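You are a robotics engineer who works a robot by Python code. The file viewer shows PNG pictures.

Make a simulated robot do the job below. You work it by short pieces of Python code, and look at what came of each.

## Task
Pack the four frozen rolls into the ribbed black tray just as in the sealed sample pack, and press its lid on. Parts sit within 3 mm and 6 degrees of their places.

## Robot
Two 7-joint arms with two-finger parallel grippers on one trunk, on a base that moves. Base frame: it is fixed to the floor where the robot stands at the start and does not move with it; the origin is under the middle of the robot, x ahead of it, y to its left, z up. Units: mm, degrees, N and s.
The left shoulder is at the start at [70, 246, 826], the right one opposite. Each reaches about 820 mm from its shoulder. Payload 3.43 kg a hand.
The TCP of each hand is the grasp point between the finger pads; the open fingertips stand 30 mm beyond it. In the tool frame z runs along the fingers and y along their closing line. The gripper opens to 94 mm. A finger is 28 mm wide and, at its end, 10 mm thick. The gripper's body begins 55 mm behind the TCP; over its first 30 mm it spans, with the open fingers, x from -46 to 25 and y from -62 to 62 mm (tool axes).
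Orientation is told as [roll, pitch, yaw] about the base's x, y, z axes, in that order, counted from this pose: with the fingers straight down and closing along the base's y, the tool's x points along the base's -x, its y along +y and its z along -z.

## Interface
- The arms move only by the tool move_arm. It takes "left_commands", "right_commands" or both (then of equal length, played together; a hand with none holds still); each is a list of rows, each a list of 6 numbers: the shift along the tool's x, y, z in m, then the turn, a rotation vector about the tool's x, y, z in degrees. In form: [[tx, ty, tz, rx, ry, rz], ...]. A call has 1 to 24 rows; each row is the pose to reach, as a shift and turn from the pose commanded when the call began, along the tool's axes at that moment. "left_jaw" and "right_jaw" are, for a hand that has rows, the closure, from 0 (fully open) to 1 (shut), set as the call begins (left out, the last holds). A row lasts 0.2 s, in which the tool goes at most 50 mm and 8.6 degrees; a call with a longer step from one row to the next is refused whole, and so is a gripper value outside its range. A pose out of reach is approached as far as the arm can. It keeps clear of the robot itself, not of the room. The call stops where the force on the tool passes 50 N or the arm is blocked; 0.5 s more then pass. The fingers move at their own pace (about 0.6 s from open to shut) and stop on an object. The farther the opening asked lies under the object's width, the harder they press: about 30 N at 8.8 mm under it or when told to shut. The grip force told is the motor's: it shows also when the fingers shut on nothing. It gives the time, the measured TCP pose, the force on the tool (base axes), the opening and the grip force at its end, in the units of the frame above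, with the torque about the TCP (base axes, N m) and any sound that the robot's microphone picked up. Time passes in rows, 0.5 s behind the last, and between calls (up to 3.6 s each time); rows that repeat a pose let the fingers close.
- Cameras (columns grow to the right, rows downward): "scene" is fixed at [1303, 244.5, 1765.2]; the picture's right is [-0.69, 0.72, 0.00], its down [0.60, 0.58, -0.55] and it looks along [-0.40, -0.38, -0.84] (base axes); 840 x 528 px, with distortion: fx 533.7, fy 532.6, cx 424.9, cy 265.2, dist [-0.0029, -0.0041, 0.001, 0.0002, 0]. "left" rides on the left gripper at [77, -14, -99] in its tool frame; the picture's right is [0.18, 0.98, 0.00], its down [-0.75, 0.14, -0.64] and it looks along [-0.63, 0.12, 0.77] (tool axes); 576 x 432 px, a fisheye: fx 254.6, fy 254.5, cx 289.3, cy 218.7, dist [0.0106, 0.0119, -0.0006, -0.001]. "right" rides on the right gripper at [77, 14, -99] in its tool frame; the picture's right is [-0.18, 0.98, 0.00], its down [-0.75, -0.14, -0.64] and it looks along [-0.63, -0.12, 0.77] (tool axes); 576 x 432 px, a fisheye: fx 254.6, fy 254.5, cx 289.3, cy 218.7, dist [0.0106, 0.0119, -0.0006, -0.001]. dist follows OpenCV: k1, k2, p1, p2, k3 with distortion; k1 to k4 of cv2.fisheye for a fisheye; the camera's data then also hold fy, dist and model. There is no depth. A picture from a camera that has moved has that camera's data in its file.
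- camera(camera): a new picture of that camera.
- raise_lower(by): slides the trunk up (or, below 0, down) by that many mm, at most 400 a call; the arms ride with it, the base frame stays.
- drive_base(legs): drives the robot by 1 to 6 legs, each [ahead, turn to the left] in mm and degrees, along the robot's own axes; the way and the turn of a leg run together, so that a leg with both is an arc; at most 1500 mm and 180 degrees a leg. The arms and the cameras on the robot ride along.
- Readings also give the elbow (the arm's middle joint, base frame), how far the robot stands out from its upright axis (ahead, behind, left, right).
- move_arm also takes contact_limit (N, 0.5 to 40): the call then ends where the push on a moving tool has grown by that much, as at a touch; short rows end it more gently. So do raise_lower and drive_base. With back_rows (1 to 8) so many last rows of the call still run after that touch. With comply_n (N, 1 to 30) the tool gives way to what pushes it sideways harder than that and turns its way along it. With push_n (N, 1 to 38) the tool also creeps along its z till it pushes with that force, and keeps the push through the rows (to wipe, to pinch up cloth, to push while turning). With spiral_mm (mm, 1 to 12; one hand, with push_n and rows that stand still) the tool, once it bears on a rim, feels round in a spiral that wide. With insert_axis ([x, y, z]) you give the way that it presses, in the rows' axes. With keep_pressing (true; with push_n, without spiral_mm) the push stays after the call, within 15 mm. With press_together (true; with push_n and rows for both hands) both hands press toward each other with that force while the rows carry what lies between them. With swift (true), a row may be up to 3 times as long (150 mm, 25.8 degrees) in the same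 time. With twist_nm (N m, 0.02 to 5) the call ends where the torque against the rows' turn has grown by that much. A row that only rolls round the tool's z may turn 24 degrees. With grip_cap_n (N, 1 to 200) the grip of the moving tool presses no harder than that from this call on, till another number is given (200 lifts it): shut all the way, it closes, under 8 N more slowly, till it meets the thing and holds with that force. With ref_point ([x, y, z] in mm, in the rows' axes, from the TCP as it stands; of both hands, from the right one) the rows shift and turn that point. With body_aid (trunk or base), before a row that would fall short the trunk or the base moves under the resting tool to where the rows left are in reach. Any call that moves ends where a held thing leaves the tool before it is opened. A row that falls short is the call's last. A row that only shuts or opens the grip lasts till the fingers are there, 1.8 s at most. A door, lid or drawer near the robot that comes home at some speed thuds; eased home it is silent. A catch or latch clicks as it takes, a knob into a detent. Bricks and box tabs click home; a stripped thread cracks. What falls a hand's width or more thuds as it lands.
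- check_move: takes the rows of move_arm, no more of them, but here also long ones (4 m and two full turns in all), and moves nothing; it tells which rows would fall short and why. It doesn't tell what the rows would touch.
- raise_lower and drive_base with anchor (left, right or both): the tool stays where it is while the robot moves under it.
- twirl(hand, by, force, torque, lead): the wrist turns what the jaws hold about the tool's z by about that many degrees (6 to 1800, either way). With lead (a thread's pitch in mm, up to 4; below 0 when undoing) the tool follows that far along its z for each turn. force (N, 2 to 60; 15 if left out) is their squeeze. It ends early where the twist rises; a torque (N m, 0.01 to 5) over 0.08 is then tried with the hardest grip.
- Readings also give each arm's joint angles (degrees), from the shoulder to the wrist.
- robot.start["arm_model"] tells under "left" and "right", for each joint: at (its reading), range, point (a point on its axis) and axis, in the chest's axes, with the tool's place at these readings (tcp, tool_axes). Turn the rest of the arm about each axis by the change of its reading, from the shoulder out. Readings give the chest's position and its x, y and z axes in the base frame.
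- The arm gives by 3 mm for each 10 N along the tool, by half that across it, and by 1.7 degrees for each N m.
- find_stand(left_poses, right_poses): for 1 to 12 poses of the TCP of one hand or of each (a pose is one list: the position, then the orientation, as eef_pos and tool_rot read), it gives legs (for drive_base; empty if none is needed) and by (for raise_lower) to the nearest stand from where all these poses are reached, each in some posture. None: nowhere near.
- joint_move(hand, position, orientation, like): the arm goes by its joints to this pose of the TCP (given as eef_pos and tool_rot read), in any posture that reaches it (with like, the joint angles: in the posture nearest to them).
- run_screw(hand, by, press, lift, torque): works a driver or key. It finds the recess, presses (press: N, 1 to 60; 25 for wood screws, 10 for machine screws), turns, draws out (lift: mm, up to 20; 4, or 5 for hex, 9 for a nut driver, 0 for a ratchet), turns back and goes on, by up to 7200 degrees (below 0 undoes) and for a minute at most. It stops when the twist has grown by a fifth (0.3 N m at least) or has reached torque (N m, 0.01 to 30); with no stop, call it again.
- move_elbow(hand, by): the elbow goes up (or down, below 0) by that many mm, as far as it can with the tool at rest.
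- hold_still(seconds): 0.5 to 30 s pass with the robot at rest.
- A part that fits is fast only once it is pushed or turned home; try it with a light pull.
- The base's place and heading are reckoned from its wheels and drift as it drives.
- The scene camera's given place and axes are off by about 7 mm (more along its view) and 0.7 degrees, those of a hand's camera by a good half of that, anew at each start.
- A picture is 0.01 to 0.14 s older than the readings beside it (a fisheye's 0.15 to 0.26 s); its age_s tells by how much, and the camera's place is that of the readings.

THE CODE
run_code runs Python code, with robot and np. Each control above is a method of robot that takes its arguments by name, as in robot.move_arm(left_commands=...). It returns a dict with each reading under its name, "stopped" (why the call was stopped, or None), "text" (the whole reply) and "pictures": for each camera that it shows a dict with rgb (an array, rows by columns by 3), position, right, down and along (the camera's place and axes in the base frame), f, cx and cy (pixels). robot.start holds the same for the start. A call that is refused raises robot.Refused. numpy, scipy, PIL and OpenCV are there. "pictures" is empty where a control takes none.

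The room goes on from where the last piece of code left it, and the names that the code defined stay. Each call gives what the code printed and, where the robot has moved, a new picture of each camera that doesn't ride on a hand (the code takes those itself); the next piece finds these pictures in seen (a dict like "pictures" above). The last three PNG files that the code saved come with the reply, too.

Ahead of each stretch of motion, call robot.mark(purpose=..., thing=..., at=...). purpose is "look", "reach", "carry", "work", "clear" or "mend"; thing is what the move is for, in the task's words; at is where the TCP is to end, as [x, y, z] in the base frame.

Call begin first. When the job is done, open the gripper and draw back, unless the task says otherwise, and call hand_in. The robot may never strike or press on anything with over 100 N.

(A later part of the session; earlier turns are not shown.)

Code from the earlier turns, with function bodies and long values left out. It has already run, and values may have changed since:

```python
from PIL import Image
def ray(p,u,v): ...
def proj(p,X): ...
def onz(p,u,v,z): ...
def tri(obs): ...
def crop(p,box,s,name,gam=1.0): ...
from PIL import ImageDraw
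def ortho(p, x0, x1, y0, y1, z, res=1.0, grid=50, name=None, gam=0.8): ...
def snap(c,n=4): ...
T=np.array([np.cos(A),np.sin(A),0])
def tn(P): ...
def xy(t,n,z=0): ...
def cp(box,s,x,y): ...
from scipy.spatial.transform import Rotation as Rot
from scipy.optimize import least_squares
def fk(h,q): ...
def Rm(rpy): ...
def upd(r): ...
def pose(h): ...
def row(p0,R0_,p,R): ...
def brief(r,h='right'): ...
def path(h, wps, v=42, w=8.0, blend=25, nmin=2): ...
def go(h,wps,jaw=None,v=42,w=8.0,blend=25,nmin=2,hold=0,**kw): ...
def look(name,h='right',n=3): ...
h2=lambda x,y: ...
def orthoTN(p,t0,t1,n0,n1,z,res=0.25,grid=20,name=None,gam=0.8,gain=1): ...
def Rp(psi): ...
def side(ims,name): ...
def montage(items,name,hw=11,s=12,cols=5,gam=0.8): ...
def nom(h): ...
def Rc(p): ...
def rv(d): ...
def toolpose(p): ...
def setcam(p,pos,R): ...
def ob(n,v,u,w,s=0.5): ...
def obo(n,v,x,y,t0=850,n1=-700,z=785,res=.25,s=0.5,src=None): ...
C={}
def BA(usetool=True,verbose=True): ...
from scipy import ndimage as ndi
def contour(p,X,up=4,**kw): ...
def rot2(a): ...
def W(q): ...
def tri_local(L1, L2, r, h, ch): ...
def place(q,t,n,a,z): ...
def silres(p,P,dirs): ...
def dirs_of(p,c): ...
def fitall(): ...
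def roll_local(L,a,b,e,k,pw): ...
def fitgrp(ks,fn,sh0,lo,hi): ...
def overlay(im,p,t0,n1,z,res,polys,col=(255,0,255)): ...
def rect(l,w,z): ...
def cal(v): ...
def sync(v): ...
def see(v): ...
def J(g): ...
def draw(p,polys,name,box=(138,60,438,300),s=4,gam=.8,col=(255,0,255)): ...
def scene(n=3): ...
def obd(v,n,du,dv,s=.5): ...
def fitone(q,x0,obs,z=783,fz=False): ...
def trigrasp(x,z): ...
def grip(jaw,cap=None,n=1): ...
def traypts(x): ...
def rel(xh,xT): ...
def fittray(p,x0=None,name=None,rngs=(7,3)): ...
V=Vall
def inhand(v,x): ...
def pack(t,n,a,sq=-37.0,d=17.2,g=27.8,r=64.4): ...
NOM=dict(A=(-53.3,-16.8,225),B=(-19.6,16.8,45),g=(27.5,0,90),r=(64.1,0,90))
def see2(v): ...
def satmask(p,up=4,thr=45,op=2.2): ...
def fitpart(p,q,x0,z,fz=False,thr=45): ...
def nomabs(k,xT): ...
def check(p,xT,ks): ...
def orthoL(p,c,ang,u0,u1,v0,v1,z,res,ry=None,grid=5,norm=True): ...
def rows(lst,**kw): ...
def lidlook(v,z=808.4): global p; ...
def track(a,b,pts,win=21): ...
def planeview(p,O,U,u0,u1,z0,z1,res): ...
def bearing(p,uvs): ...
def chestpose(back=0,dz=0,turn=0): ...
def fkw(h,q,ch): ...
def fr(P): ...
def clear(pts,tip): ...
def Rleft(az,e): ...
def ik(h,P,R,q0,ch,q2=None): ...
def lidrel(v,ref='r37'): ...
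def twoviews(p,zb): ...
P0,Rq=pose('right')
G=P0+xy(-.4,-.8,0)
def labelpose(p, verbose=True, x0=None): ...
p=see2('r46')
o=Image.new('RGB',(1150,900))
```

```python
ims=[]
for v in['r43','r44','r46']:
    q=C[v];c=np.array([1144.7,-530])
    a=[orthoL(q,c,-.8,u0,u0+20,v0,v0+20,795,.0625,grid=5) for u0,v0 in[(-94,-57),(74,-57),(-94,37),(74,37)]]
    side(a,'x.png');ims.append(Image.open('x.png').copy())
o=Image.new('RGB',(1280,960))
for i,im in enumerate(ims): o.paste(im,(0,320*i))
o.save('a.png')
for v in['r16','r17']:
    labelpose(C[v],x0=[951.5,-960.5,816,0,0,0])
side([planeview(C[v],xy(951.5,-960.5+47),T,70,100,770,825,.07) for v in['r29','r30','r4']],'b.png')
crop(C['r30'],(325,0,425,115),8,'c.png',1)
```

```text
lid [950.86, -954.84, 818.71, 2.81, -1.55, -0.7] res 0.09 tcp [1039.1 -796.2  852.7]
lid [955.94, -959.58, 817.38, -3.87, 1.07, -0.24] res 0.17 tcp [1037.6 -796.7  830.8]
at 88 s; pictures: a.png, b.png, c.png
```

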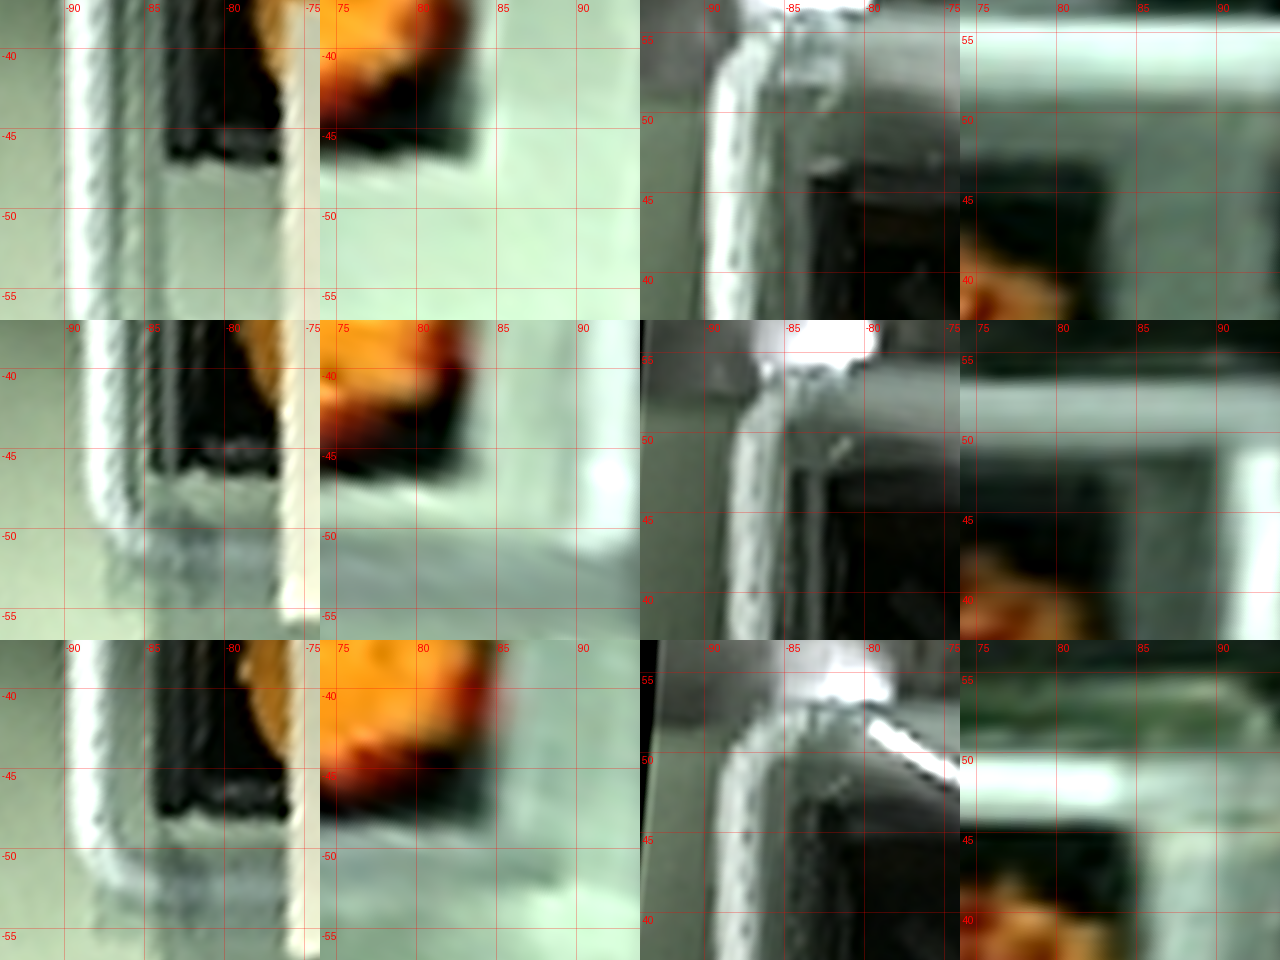

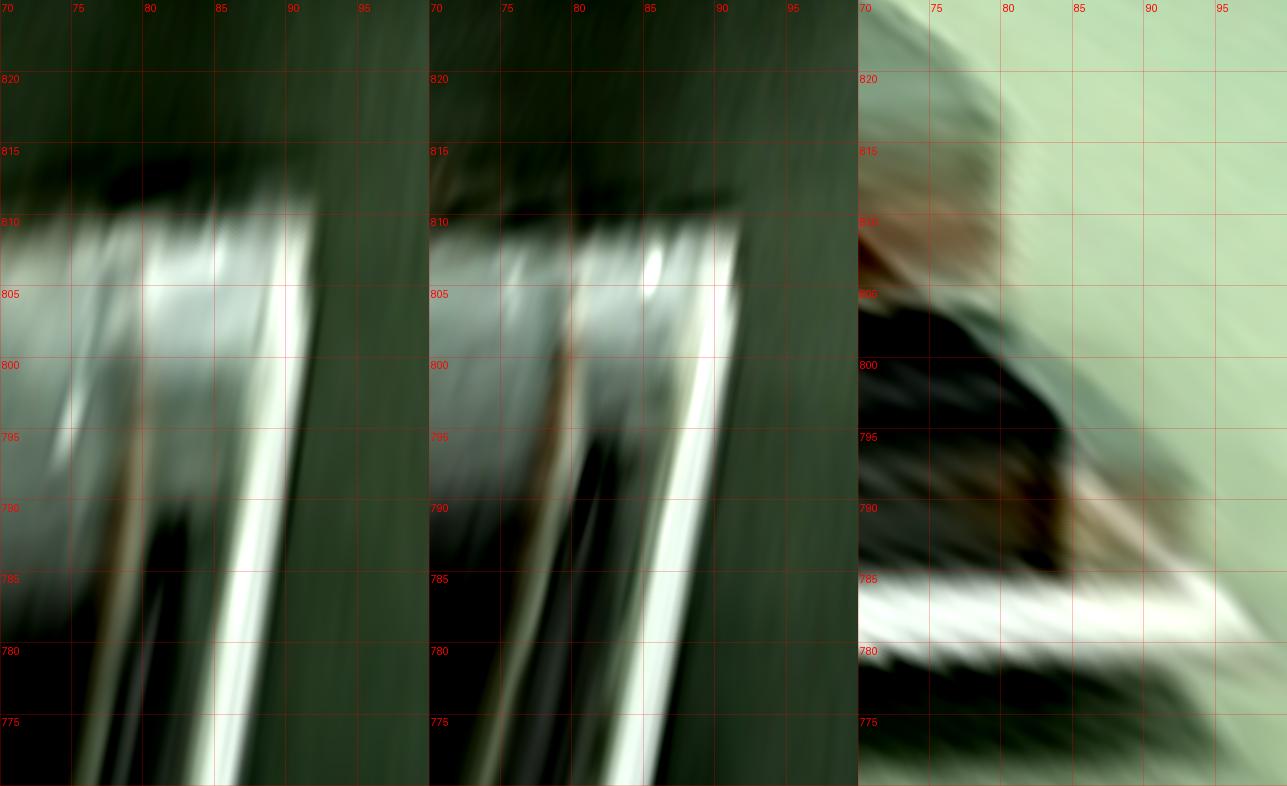

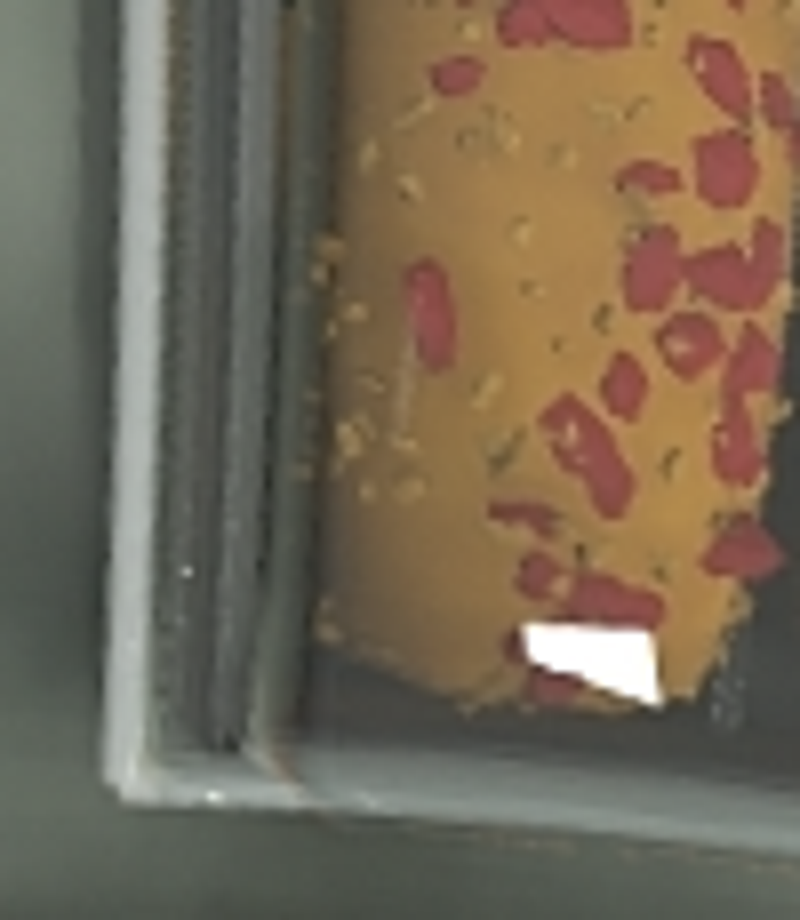

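```python
P0,Rq=pose('right');G=P0+xy(-.8,.2,-9)
robot.mark(purpose='work',thing='lid',at=list(G+[0,0,4]))
r=go('right',[(G+[0,0,8],Rq),(G,Rq)],v=2,blend=.5,contact_limit=8)
p=see2('r47');xl=labelpose(p)
def corners(q,name='a.png'):
    c=np.array([1144.7,-530]);side([orthoL(q,c,-.8,u0,u0+20,v0,v0+20,795,.0625,grid=5) for u0,v0 in[(-94,-57),(74,-57),(-94,37),(74,37)]],name)
corners(p)
```

```text
t 89.7 stop stopped in row 6 (right hand): the force on the tool changed by as much as was asked; the commanded pose now lies on the row's line, as far along as the tool got pos [1255.1, -132.8, 845.5] rot [-0.2, -0.1, 17.7] F [-0.6, 0.0, 2.0] M [0.04, -0.14, -0.02] gap 94.1 grip 14.7 q [127.2, 20.1, 29.6, 91.5, -29.7, -61.9, 38.9] elbow [1024.9, -292.0, 1221.5]
  > right joints allow a turn about the tool's z of: [180.0, -240.0]
  > stopped in row 6 (right hand): the force on the tool changed by as much as was asked; the commanded pose now lies on the row's line, as far along as the tool got
r47 tcp [1145.2 -529.9  846.1] rot [-0.2  0.  -1.2]
lid [1145.87, -530.21, 818.54, -1.27, 0.03, 0.02] res 0.06 tcp [1145.2 -529.9  846.1]
at 90 s; pictures: scene, r47.png, a.png
```

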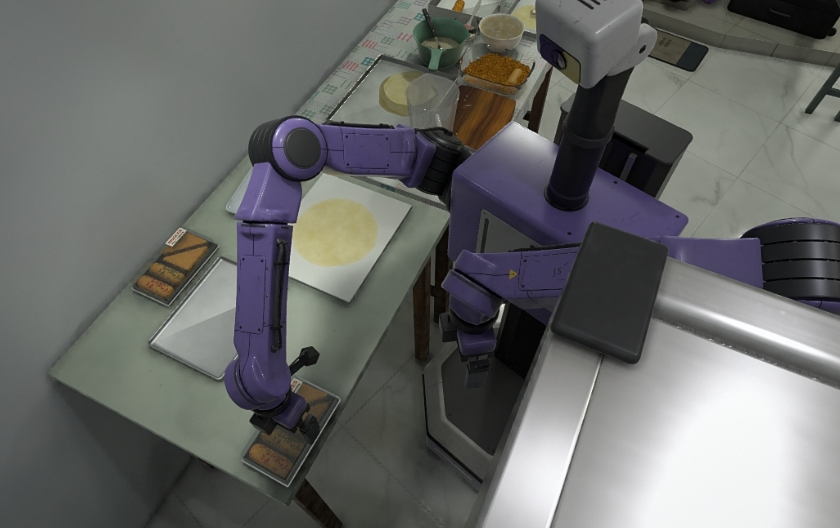

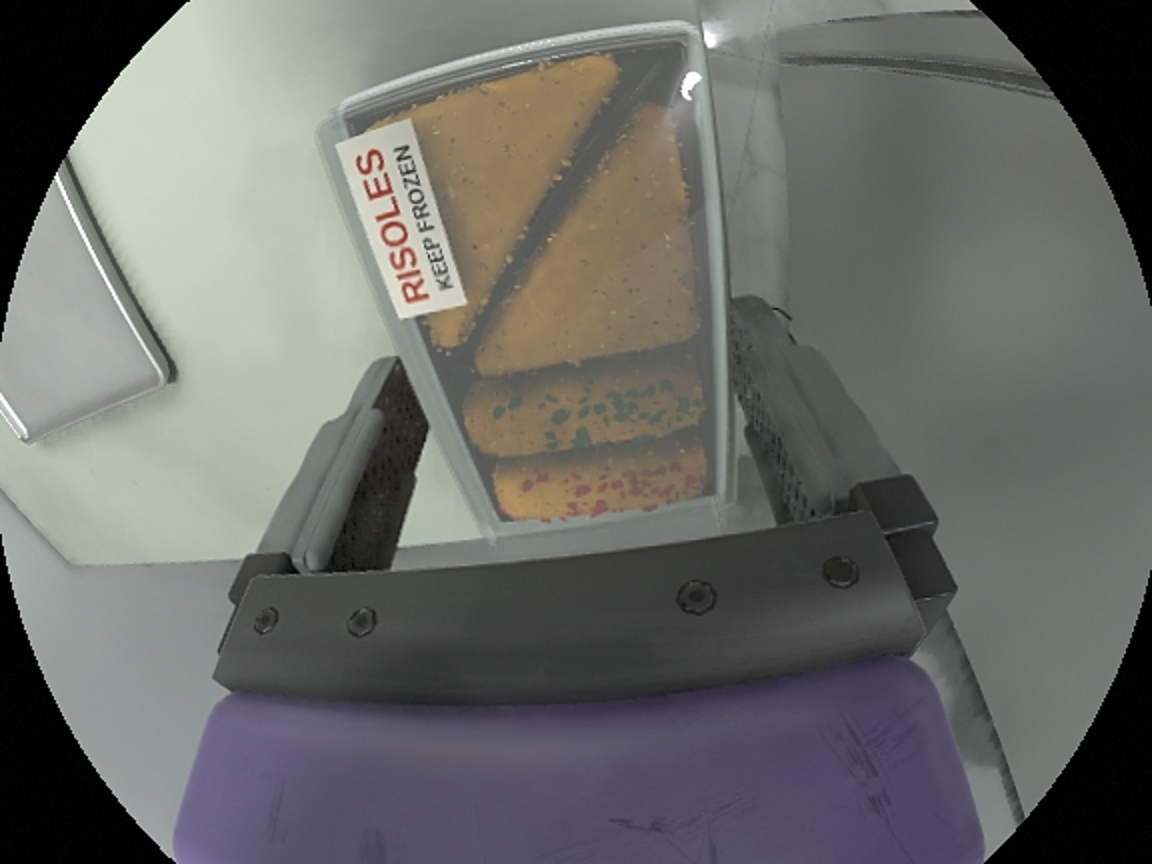

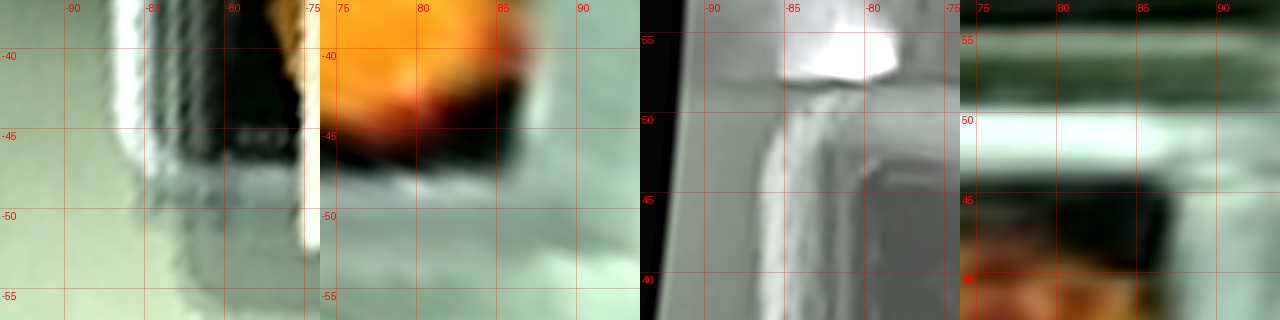

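```python
r=rows([(0,0,0)]*6,push_n=20,grip_cap_n=24,right_jaw=1.0)
print(r['text'])
p=see2('r48');xl=labelpose(p);corners(p);lidrel('r48')
```

```text
t 91.1 stop None pos [1254.6, -131.8, 843.8] rot [-0.2, -0.2, 17.7] F [-1.4, -1.7, 19.5] M [-0.04, -0.02, 0.03] gap 93.5 grip 23.1 q [126.7, 19.9, 29.6, 91.1, -29.8, -61.5, 38.6] elbow [1027.7, -293.7, 1219.5]
  > right joints allow a turn about the tool's z of: [180.0, -240.0]
  > heard: snap
t: 91.1
left_eef_pos: [990.0, 46.7, 1003.0]
left_tool_rot: [0.1, -0.2, -36.6]
left_wrist_force: [-0.1, 0.2, 0.0]
left_mean force: [0.16, 0.27, -0.07]
left_wrist_torque: [-0.02, 0.01, 0.02]
left_finger_gap: 94.1
left_finger_force: 0.1
left_joint angles: [164.0, 11.6, 56.2, 124.8, -4.9, -67.9, 46.3]
left_elbow: [849.7, 309.9, 1349.3]
right_eef_pos: [1254.6, -131.8, 843.8]
right_tool_rot: [-0.2, -0.2, 17.7]
right_wrist_force: [-1.4, -1.7, 19.5]
right_mean force: [-1.02, -1.07, 13.96]
right_wrist_torque: [-0.04, -0.02, 0.03]
right_finger_gap: 93.5
right_finger_force: 23.1
right_joint angles: [126.7, 19.9, 29.6, 91.1, -29.8, -61.5, 38.6]
right_elbow: [1027.7, -293.7, 1219.5]
right joints allow a turn about the tool's z of: [180.0, -240.0]
trunk travel left (down, up): [-655.0, 185.0]
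robot x, y, heading: [700.9, 20.5, 3.2]
stands out: [602.0, 272.0, 357.0, 405.0]
chest position: [698.6, 22.1, 1075.4]
chest axes: [[0.9984, 0.0567, 0.0023], [-0.0567, 0.9984, -0.0004], [-0.0023, 0.0003, 1.0]]
heard: snap
r48 tcp [1145.3 -529.7  844.6] rot [-0.2 -0.1 -1.2]
lid [1146.02, -530.01, 817.06, -1.23, -0.21, 0.01] res 0.08 tcp [1145.3 -529.7  844.6]
r48 lid in tool vs r37 [-0.31, -0.18, -1.66] 0.08
at 91 s; pictures: scene, r48.png, a.png
```

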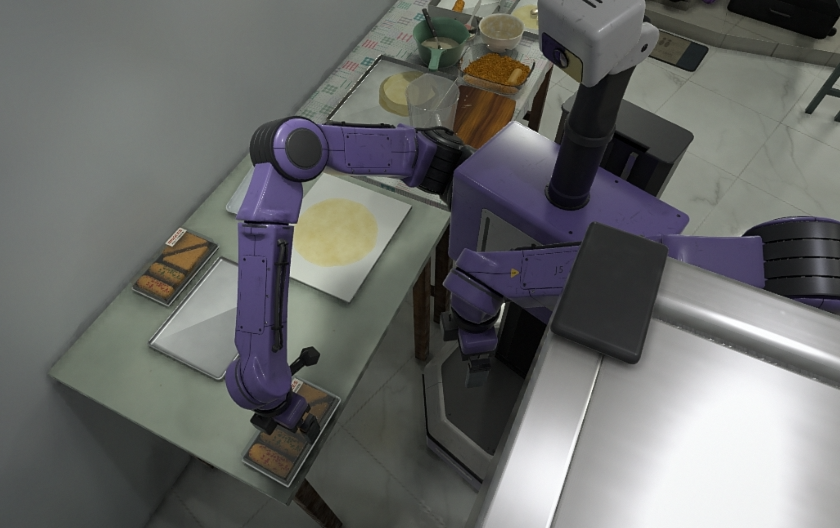

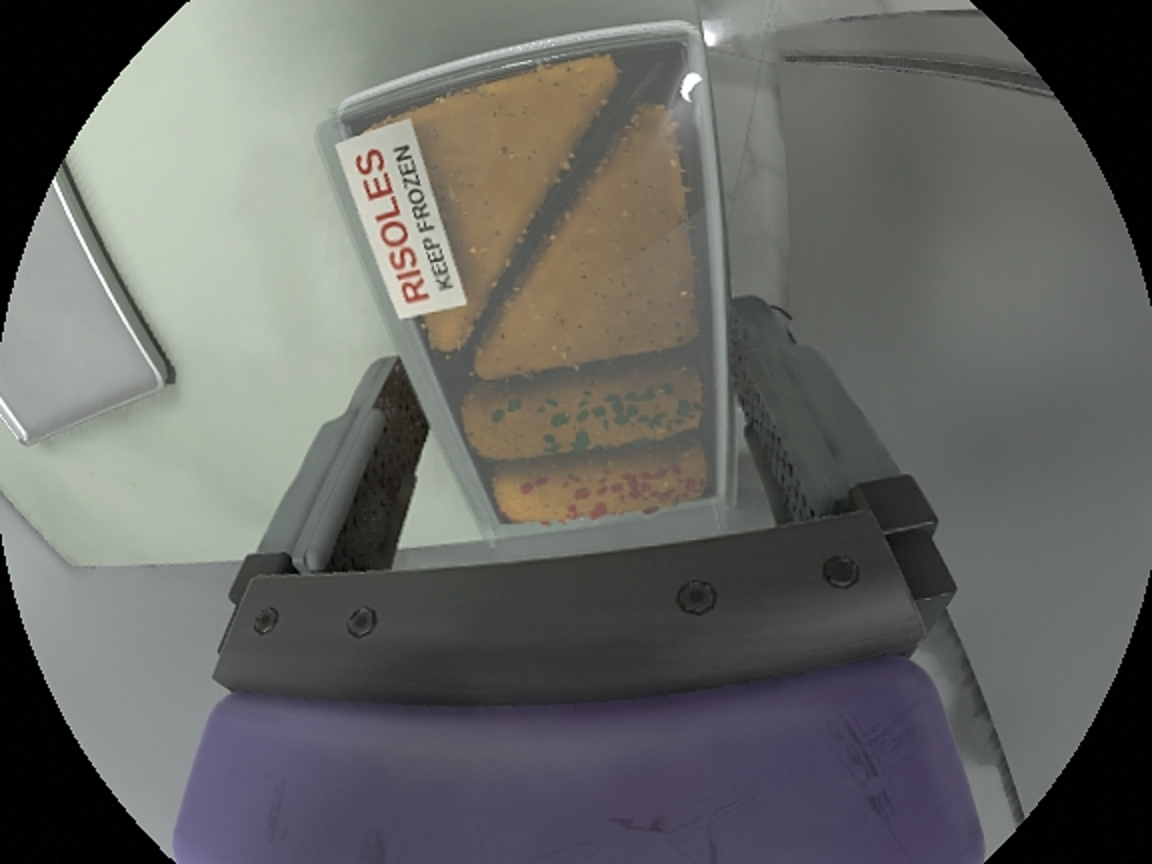

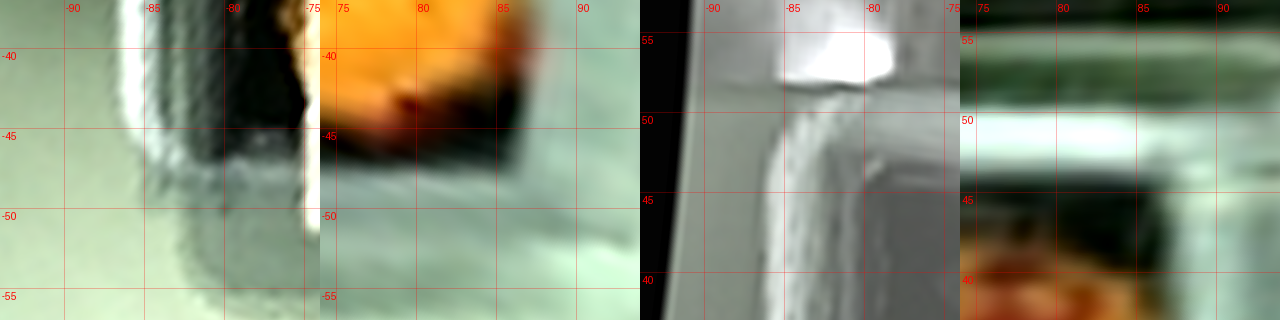

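```python
r=rows([(0,0,-3),(0,0,-6),(0,0,-8.5),(0,0,-10)]+[(0,0,-10.5)]*3)
print(r.get('right_mean force'))
p=see2('r49');xl=labelpose(p);lidrel('r49')
pc=[(250,207),(290,220),(310,203),(340,203),(265,242),(300,250),(325,243),(305,30),(240,183),(345,165)]
pw=[(82,189),(13,220),(37,282)]
def shifts(a,b): print('contents',(track(C[a],C[b],pc,15)-pc).mean(0).round(2).tolist(),'table',(track(C[a],C[b],pw,15)-pw).round(1).tolist())
shifts('r48','r49')
```

```text
t 92.6 stop None pos [1254.6, -131.1, 845.2] rot [-0.1, 0.1, 17.8] F [-0.3, -0.7, 0.1] M [-0.01, -0.14, 0.0] gap 93.6 grip 23.5 q [127.1, 19.9, 29.5, 91.3, -29.3, -61.9, 38.5] elbow [1028.0, -291.4, 1219.0]
  > right joints allow a turn about the tool's z of: [180.0, -240.0]
[-0.33, 0.14, -1.0]
r49 tcp [1144.1 -530.   844.9] rot [-0.1  0.2 -1. ]
lid [1144.71, -530.29, 817.28, -1.15, 0.32, 0.03] res 0.07 tcp [1144.1 -530.   844.9]
r49 lid in tool vs r37 [-0.3, -0.17, -1.66] 0.07
contents [-0.01, 0.02] table [[0.3, -0.7], [-0.3, -0.7], [-0.3, 0.1]]
at 93 s; pictures: scene, r49.png
```

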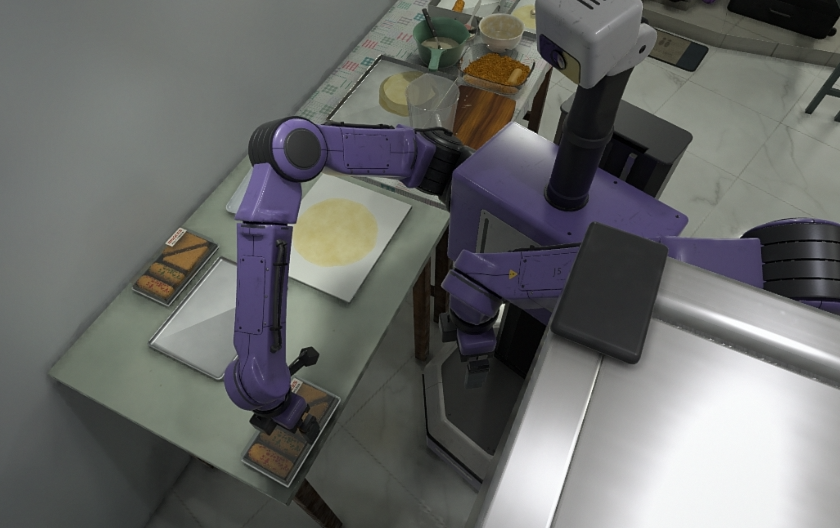

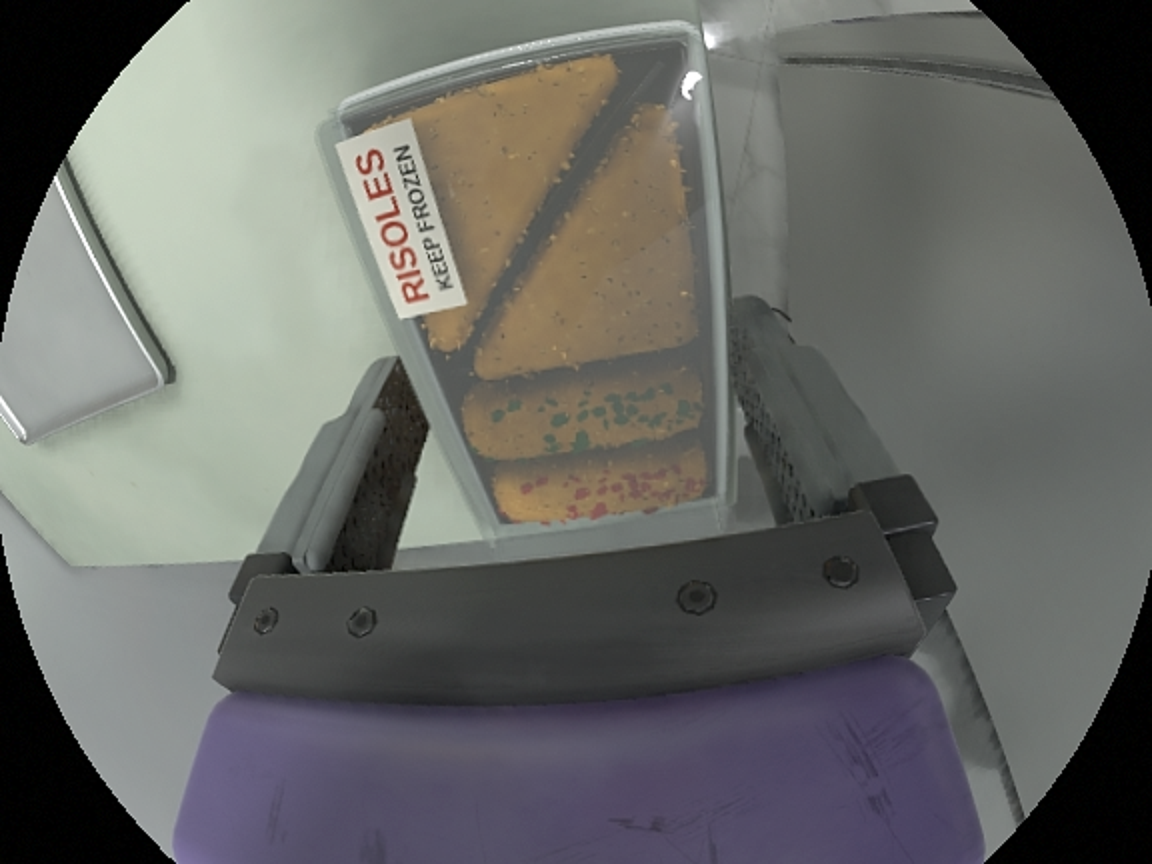

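```python
P0,R0c=pose('right')
robot.mark(purpose='clear',thing='lid',at=[float(P0[0]),float(P0[1]),960.0])
r=rows([(0,0,0,0,0,0),(0,0,0,0,0,0),(0,0,-.2,0,1.2,0),(0,0,-.4,0,2.4,0),(0,0,-.6,0,3.6,0),(0,0,-.8,0,4.8,0),(0,0,-1.0,0,6,0)],right_jaw=0.0,ref_point=[0,0,30])
p=see2('r50')
labelpose(p,x0=[1144.5,-530,817,-1,0,0])
```

```text
t 94.5 stop None pos [1257.9, -130.5, 847.3] rot [-0.2, 5.8, 17.7] F [0.4, -0.5, 0.6] M [0.12, 0.0, -0.02] gap 94.1 grip 0.2 q [124.0, 17.7, 30.6, 84.9, -22.5, -70.9, 38.1] elbow [1036.7, -281.8, 1207.0]
  > right joints allow a turn about the tool's z of: [170.0, -240.0]
r50 tcp [1147.6 -529.7  845.9] rot [-0.1  5.9 -1.1]
lid [1144.69, -529.75, 816.93, -1.12, 0.27, -0.03] res 0.04 tcp [1147.6 -529.7  845.9]
at 94 s; pictures: scene, r50.png
```

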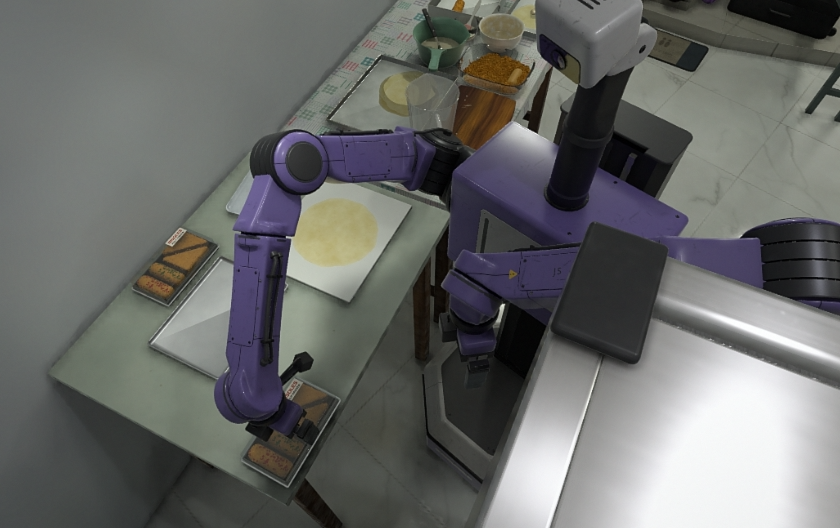

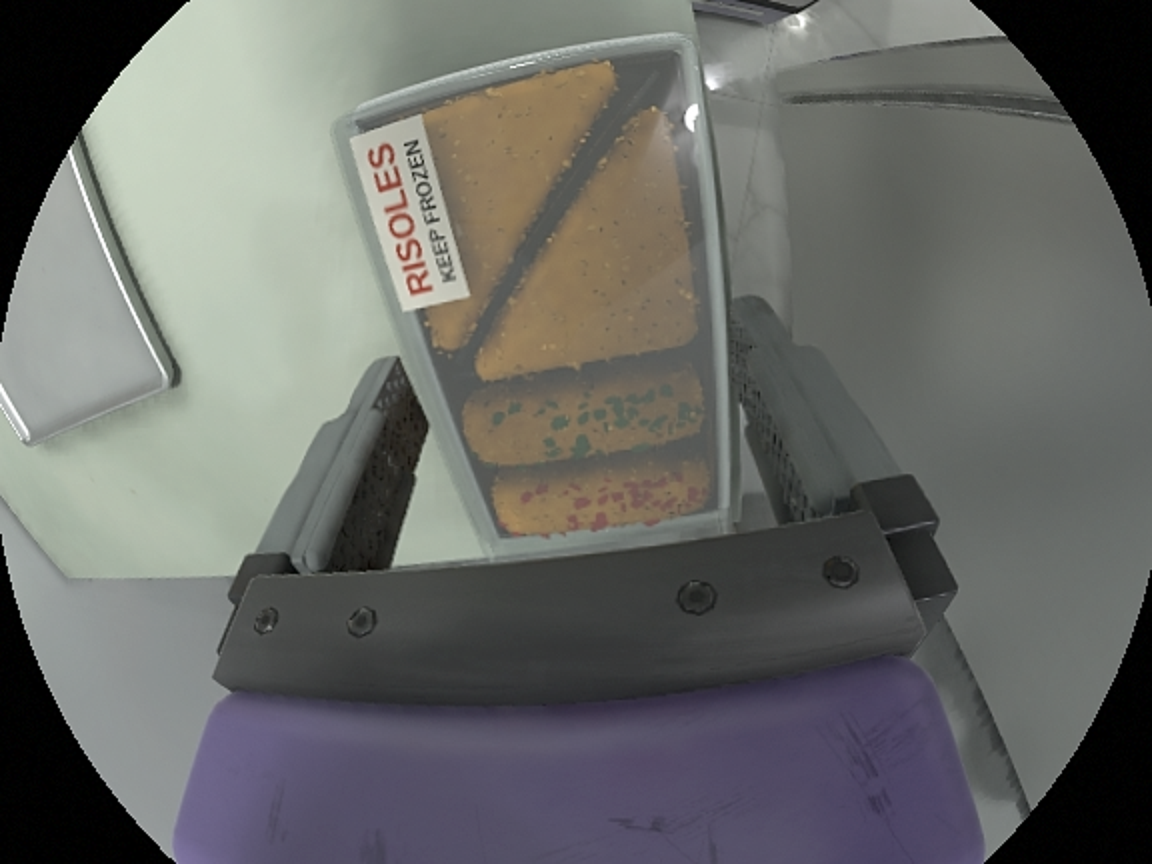

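```python
r=rows([(0,0,-.6,0,-1.2,0),(0,0,-1.3,0,-2.4,0),(0,0,-2.1,0,-3.6,0),(0,0,-3.0,0,-4.8,0),(0,0,-4.0,0,-6,0)],ref_point=[0,0,30])
p=see2('r51')
labelpose(p,x0=[1144.7,-529.8,817.5,-1.1,0,0])
```

```text
t 96.0 stop None pos [1254.9, -131.9, 848.4] rot [-0.1, 0.0, 17.7] F [0.3, -0.2, -2.0] M [0.02, 0.08, -0.01] gap 94.1 grip 0.1 q [127.7, 19.7, 29.2, 91.4, -28.5, -62.1, 38.2] elbow [1023.8, -289.9, 1221.2]
  > right joints allow a turn about the tool's z of: [180.0, -240.0]
r51 tcp [1145.6 -530.1  848.5] rot [-0.1  0.1 -1.2]
lid [1145.64, -530.05, 819.46, -0.94, -2.67, -0.0] res 0.06 tcp [1145.6 -530.1  848.5]
at 96 s; pictures: scene, r51.png
```

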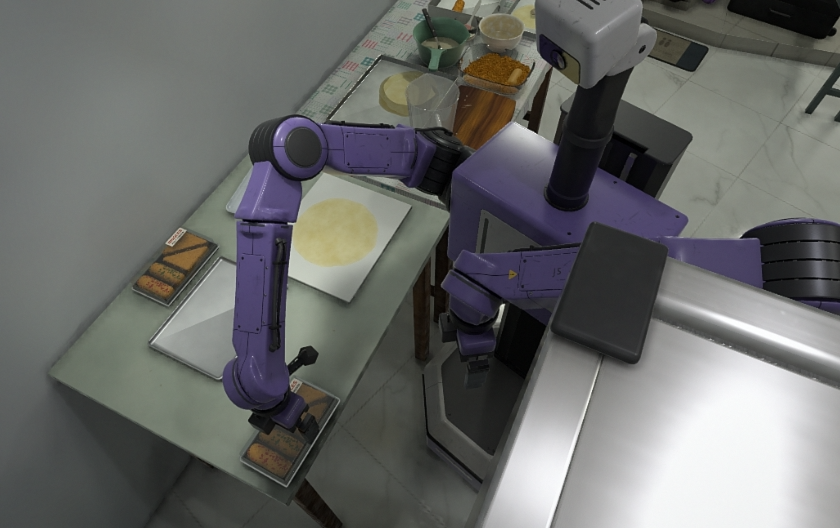

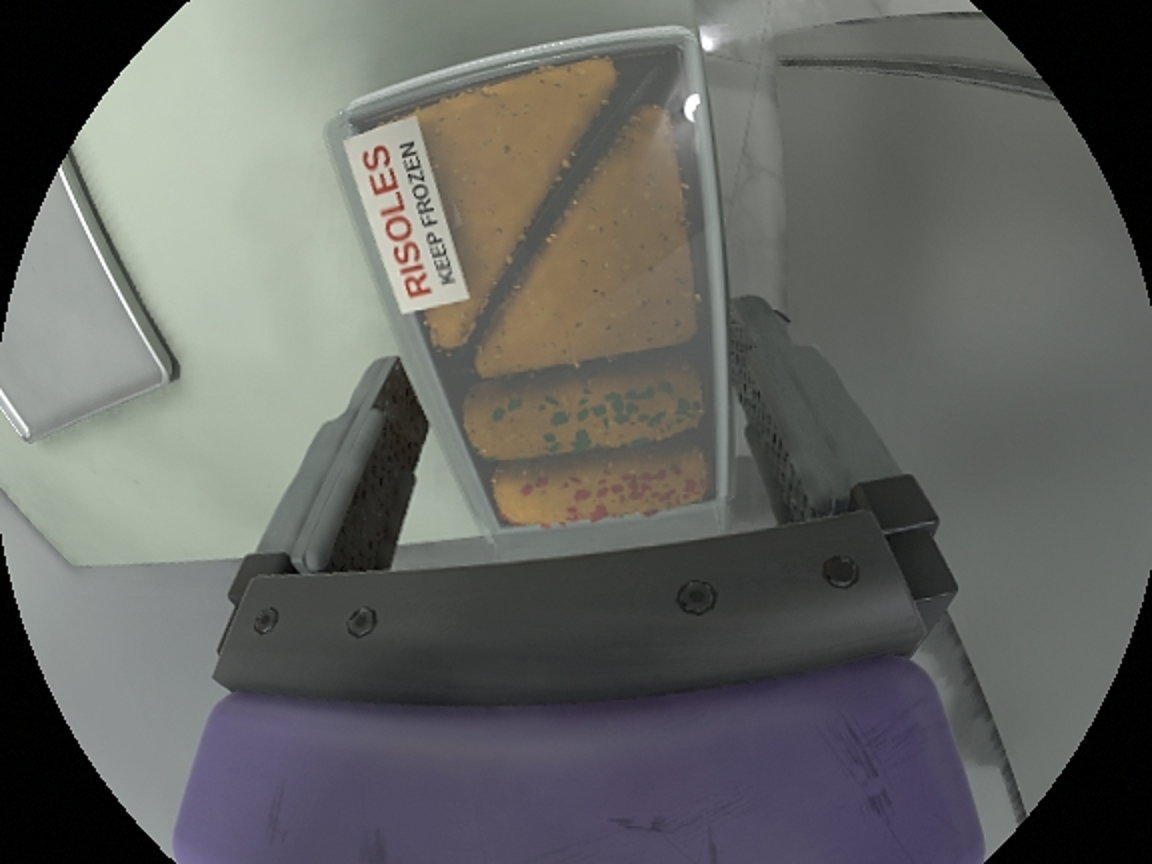

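```python
r=rows([(0,0,.5,0,-1.2,0),(0,0,1.0,0,-2.4,0),(0,0,1.2,0,-3.6,0),(0,0,1.2,0,-4.8,0),(0,0,1.2,0,-6,0)],ref_point=[0,0,30])
p=see2('r52')
x=labelpose(p,x0=[1145.3,-530,818,-1.0,-1,0])
def depth(p,x):
    R=Rot.from_euler('ZYX',x[3:],degrees=True).as_matrix()
    out=[]
    for sx in(-10,0,10):
        q=tn(p['tcp']+p['Rt']@np.array([sx,0,30.]))
        out.append(-(R.T@(q-x[:3]))[2])
    print('depth at tool x -10,0,10:',np.round(out,2))
depth(p,x)
```

```text
t 97.6 stop None pos [1252.5, -132.9, 849.7] rot [-0.1, -5.9, 17.7] F [-0.2, 0.0, 0.5] M [0.03, 0.02, 0.0] gap 94.1 grip 0.0 q [131.2, 20.9, 27.0, 97.6, -35.5, -52.2, 39.1] elbow [1017.7, -301.7, 1234.5]
  > right joints allow a turn about the tool's z of: [180.0, -240.0]
r52 tcp [1141.8 -529.4  849. ] rot [-0.  -5.9 -1.2]
lid [1145.48, -529.66, 816.73, -1.2, -0.5, 0.04] res 0.08 tcp [1141.8 -529.4  849. ]
depth at tool x -10,0,10: [-3.4 -2.5 -1.5]
at 98 s; pictures: scene, r52.png
```

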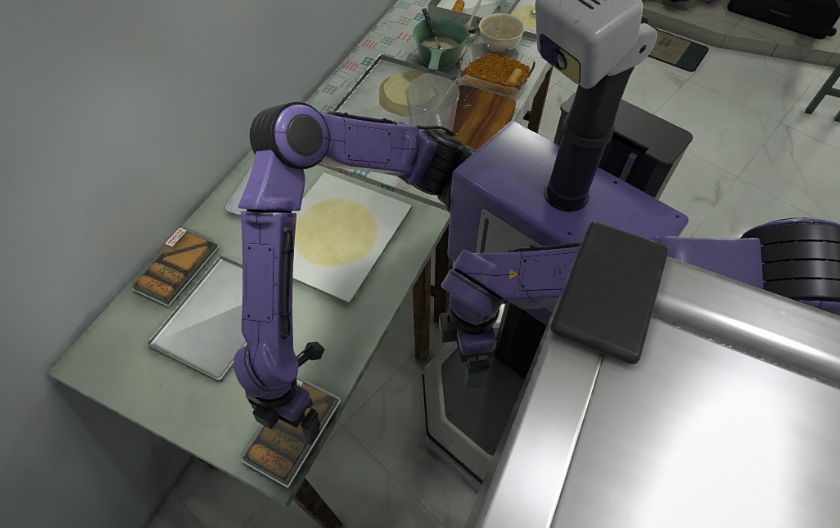

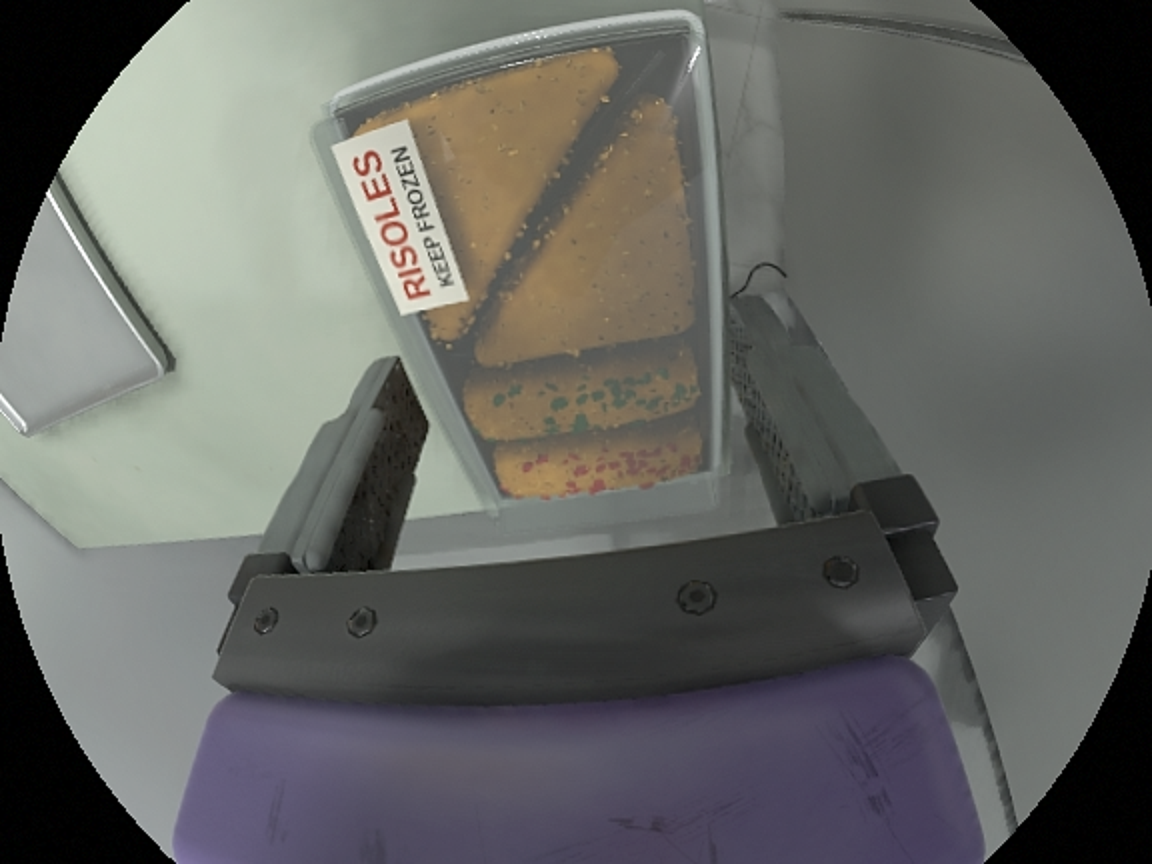

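```python
Pend=xy(1142,-530,955)
robot.mark(purpose='clear',thing='lid',at=[float(a) for a in Pend])
r=go('right',[(xy(1142,-529.5,865),pose('right')[1]),(Pend,Rp(-1))],v=22,blend=8)
p=see2('r53')
x=labelpose(p,x0=[1145.4,-529.7,817,-1.1,0,0])
```

```text
t 99.5 stop None pos [1252.4, -133.7, 953.5] rot [-0.2, -0.1, 18.0] F [-0.5, -0.3, 0.4] M [0.03, 0.02, 0.02] gap 94.1 grip 0.1 q [139.0, 22.1, 31.9, 91.2, -18.9, -76.8, 40.1] elbow [988.5, -302.7, 1266.0]
  > right joints allow a turn about the tool's z of: [170.0, -270.0]
r53 tcp [1142.3 -531.   954.8] rot [-0.1 -0.  -0.8]
lid [1144.89, -530.55, 818.21, -1.14, 0.36, 0.0] res 0.08 tcp [1142.3 -531.   954.8]
at 99 s; pictures: scene, r53.png
```

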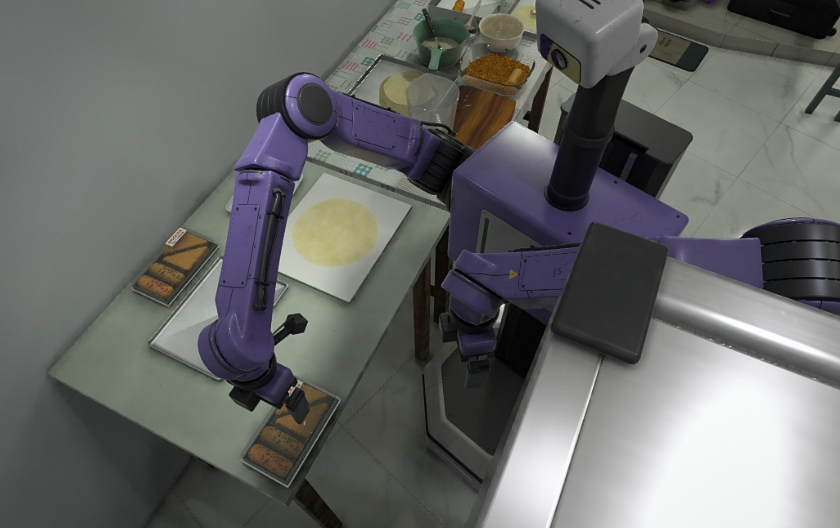

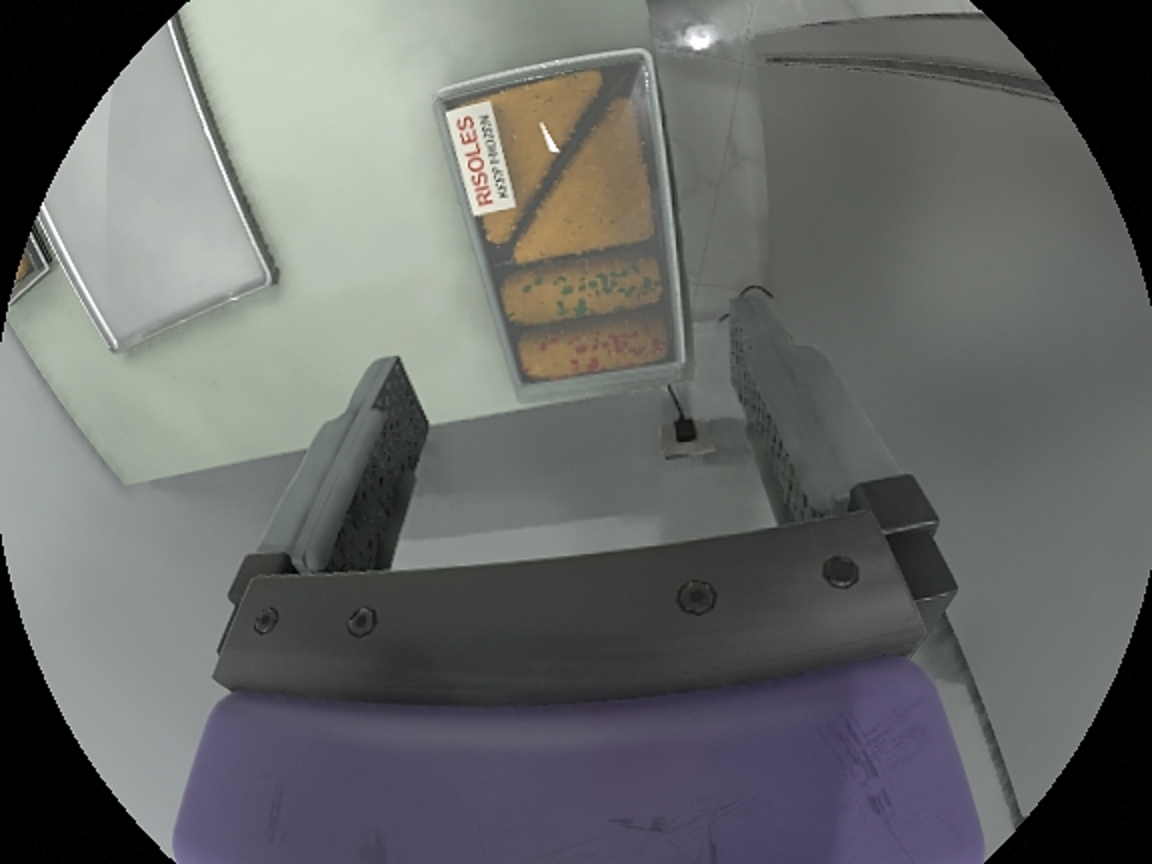

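```python
print(NOM)
ims=[]
for v,x0 in(('r50',[1144.7,-529.8,817,-1.1,0,0]),('r52',[1145.4,-529.7,817,-1.1,0,0]),('r53',[1144.9,-530.5,818,-1.1,0,0])):
    p=C[v];x=labelpose(p,x0=x0)
    xT=np.array([x[0],x[1],x[3]])
    try:
        pol=check(p,xT,'ABgr')
    except Exception as e:
        print(e);pol=[]
    im=orthoTN(p,1045,1245,-590,-470,800,.2,grid=0)
    overlay(im,p,1045,-470,800,.2,pack(*xT,sq=-36.45,d=16.8,g=27.5,r=64.1),(0,255,0))
    ims.append(im)
ims[0].save('a.png');ims[2].save('b.png')
s=scene()
```

```text
{'A': (-53.3, -16.8, 225), 'B': (-19.6, 16.8, 45), 'g': (27.5, 0, 90), 'r': (64.1, 0, 90)}
lid [1144.71, -529.77, 816.84, -1.15, 0.4, -0.01] res 0.07 tcp [1147.6 -529.7  845.9]
fit [1091.1 -545.5  223.9  781.6] inl 1.0
    A dev [0. 0. 0.]
fit [1125.5 -512.6   43.9  781.6] inl 1.0
    B dev [ 0. -0.  0.]
fit [1172.2 -530.3   88.9  782.1] inl 1.0
    g dev [0. 0. 0.]
fit [1208.8 -531.1   88.9  782.1] inl 1.0
    r dev [ 0. -0.  0.]
lid [1145.48, -529.66, 816.74, -1.19, -0.54, 0.04] res 0.07 tcp [1141.8 -529.4  849. ]
fit [1091.8 -545.4  223.8  781.6] inl 1.0
    A dev [ 0. -0.  0.]
fit [1126.2 -512.5   43.8  781.6] inl 1.0
    B dev [ 0. -0.  0.]
fit [1173.  -530.2   88.8  782.1] inl 1.0
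    g dev [ 0. -0.  0.]
fit [1206.6 -529.    91.2  782.1] inl 0.58
    r dev [-3.   1.9  2.4]
lid [1144.87, -530.52, 818.22, -1.1, 0.35, 0.0] res 0.09 tcp [1142.3 -531.   954.8]
fit [1093.7 -551.5  229.   781.6] inl 0.55
    A dev [ 2.5 -5.2  5.1]
fit [1125.1 -509.7   43.7  781.6] inl 0.59
    B dev [-0.6  3.7 -0.2]
fit [1172.4 -531.1   88.9  782.1] inl 1.0
    g dev [0. 0. 0.]
fit [1209.  -531.8   88.9  782.1] inl 1.0
    r dev [0. 0. 0.]
at 99 s; pictures: a.png, b.png
```

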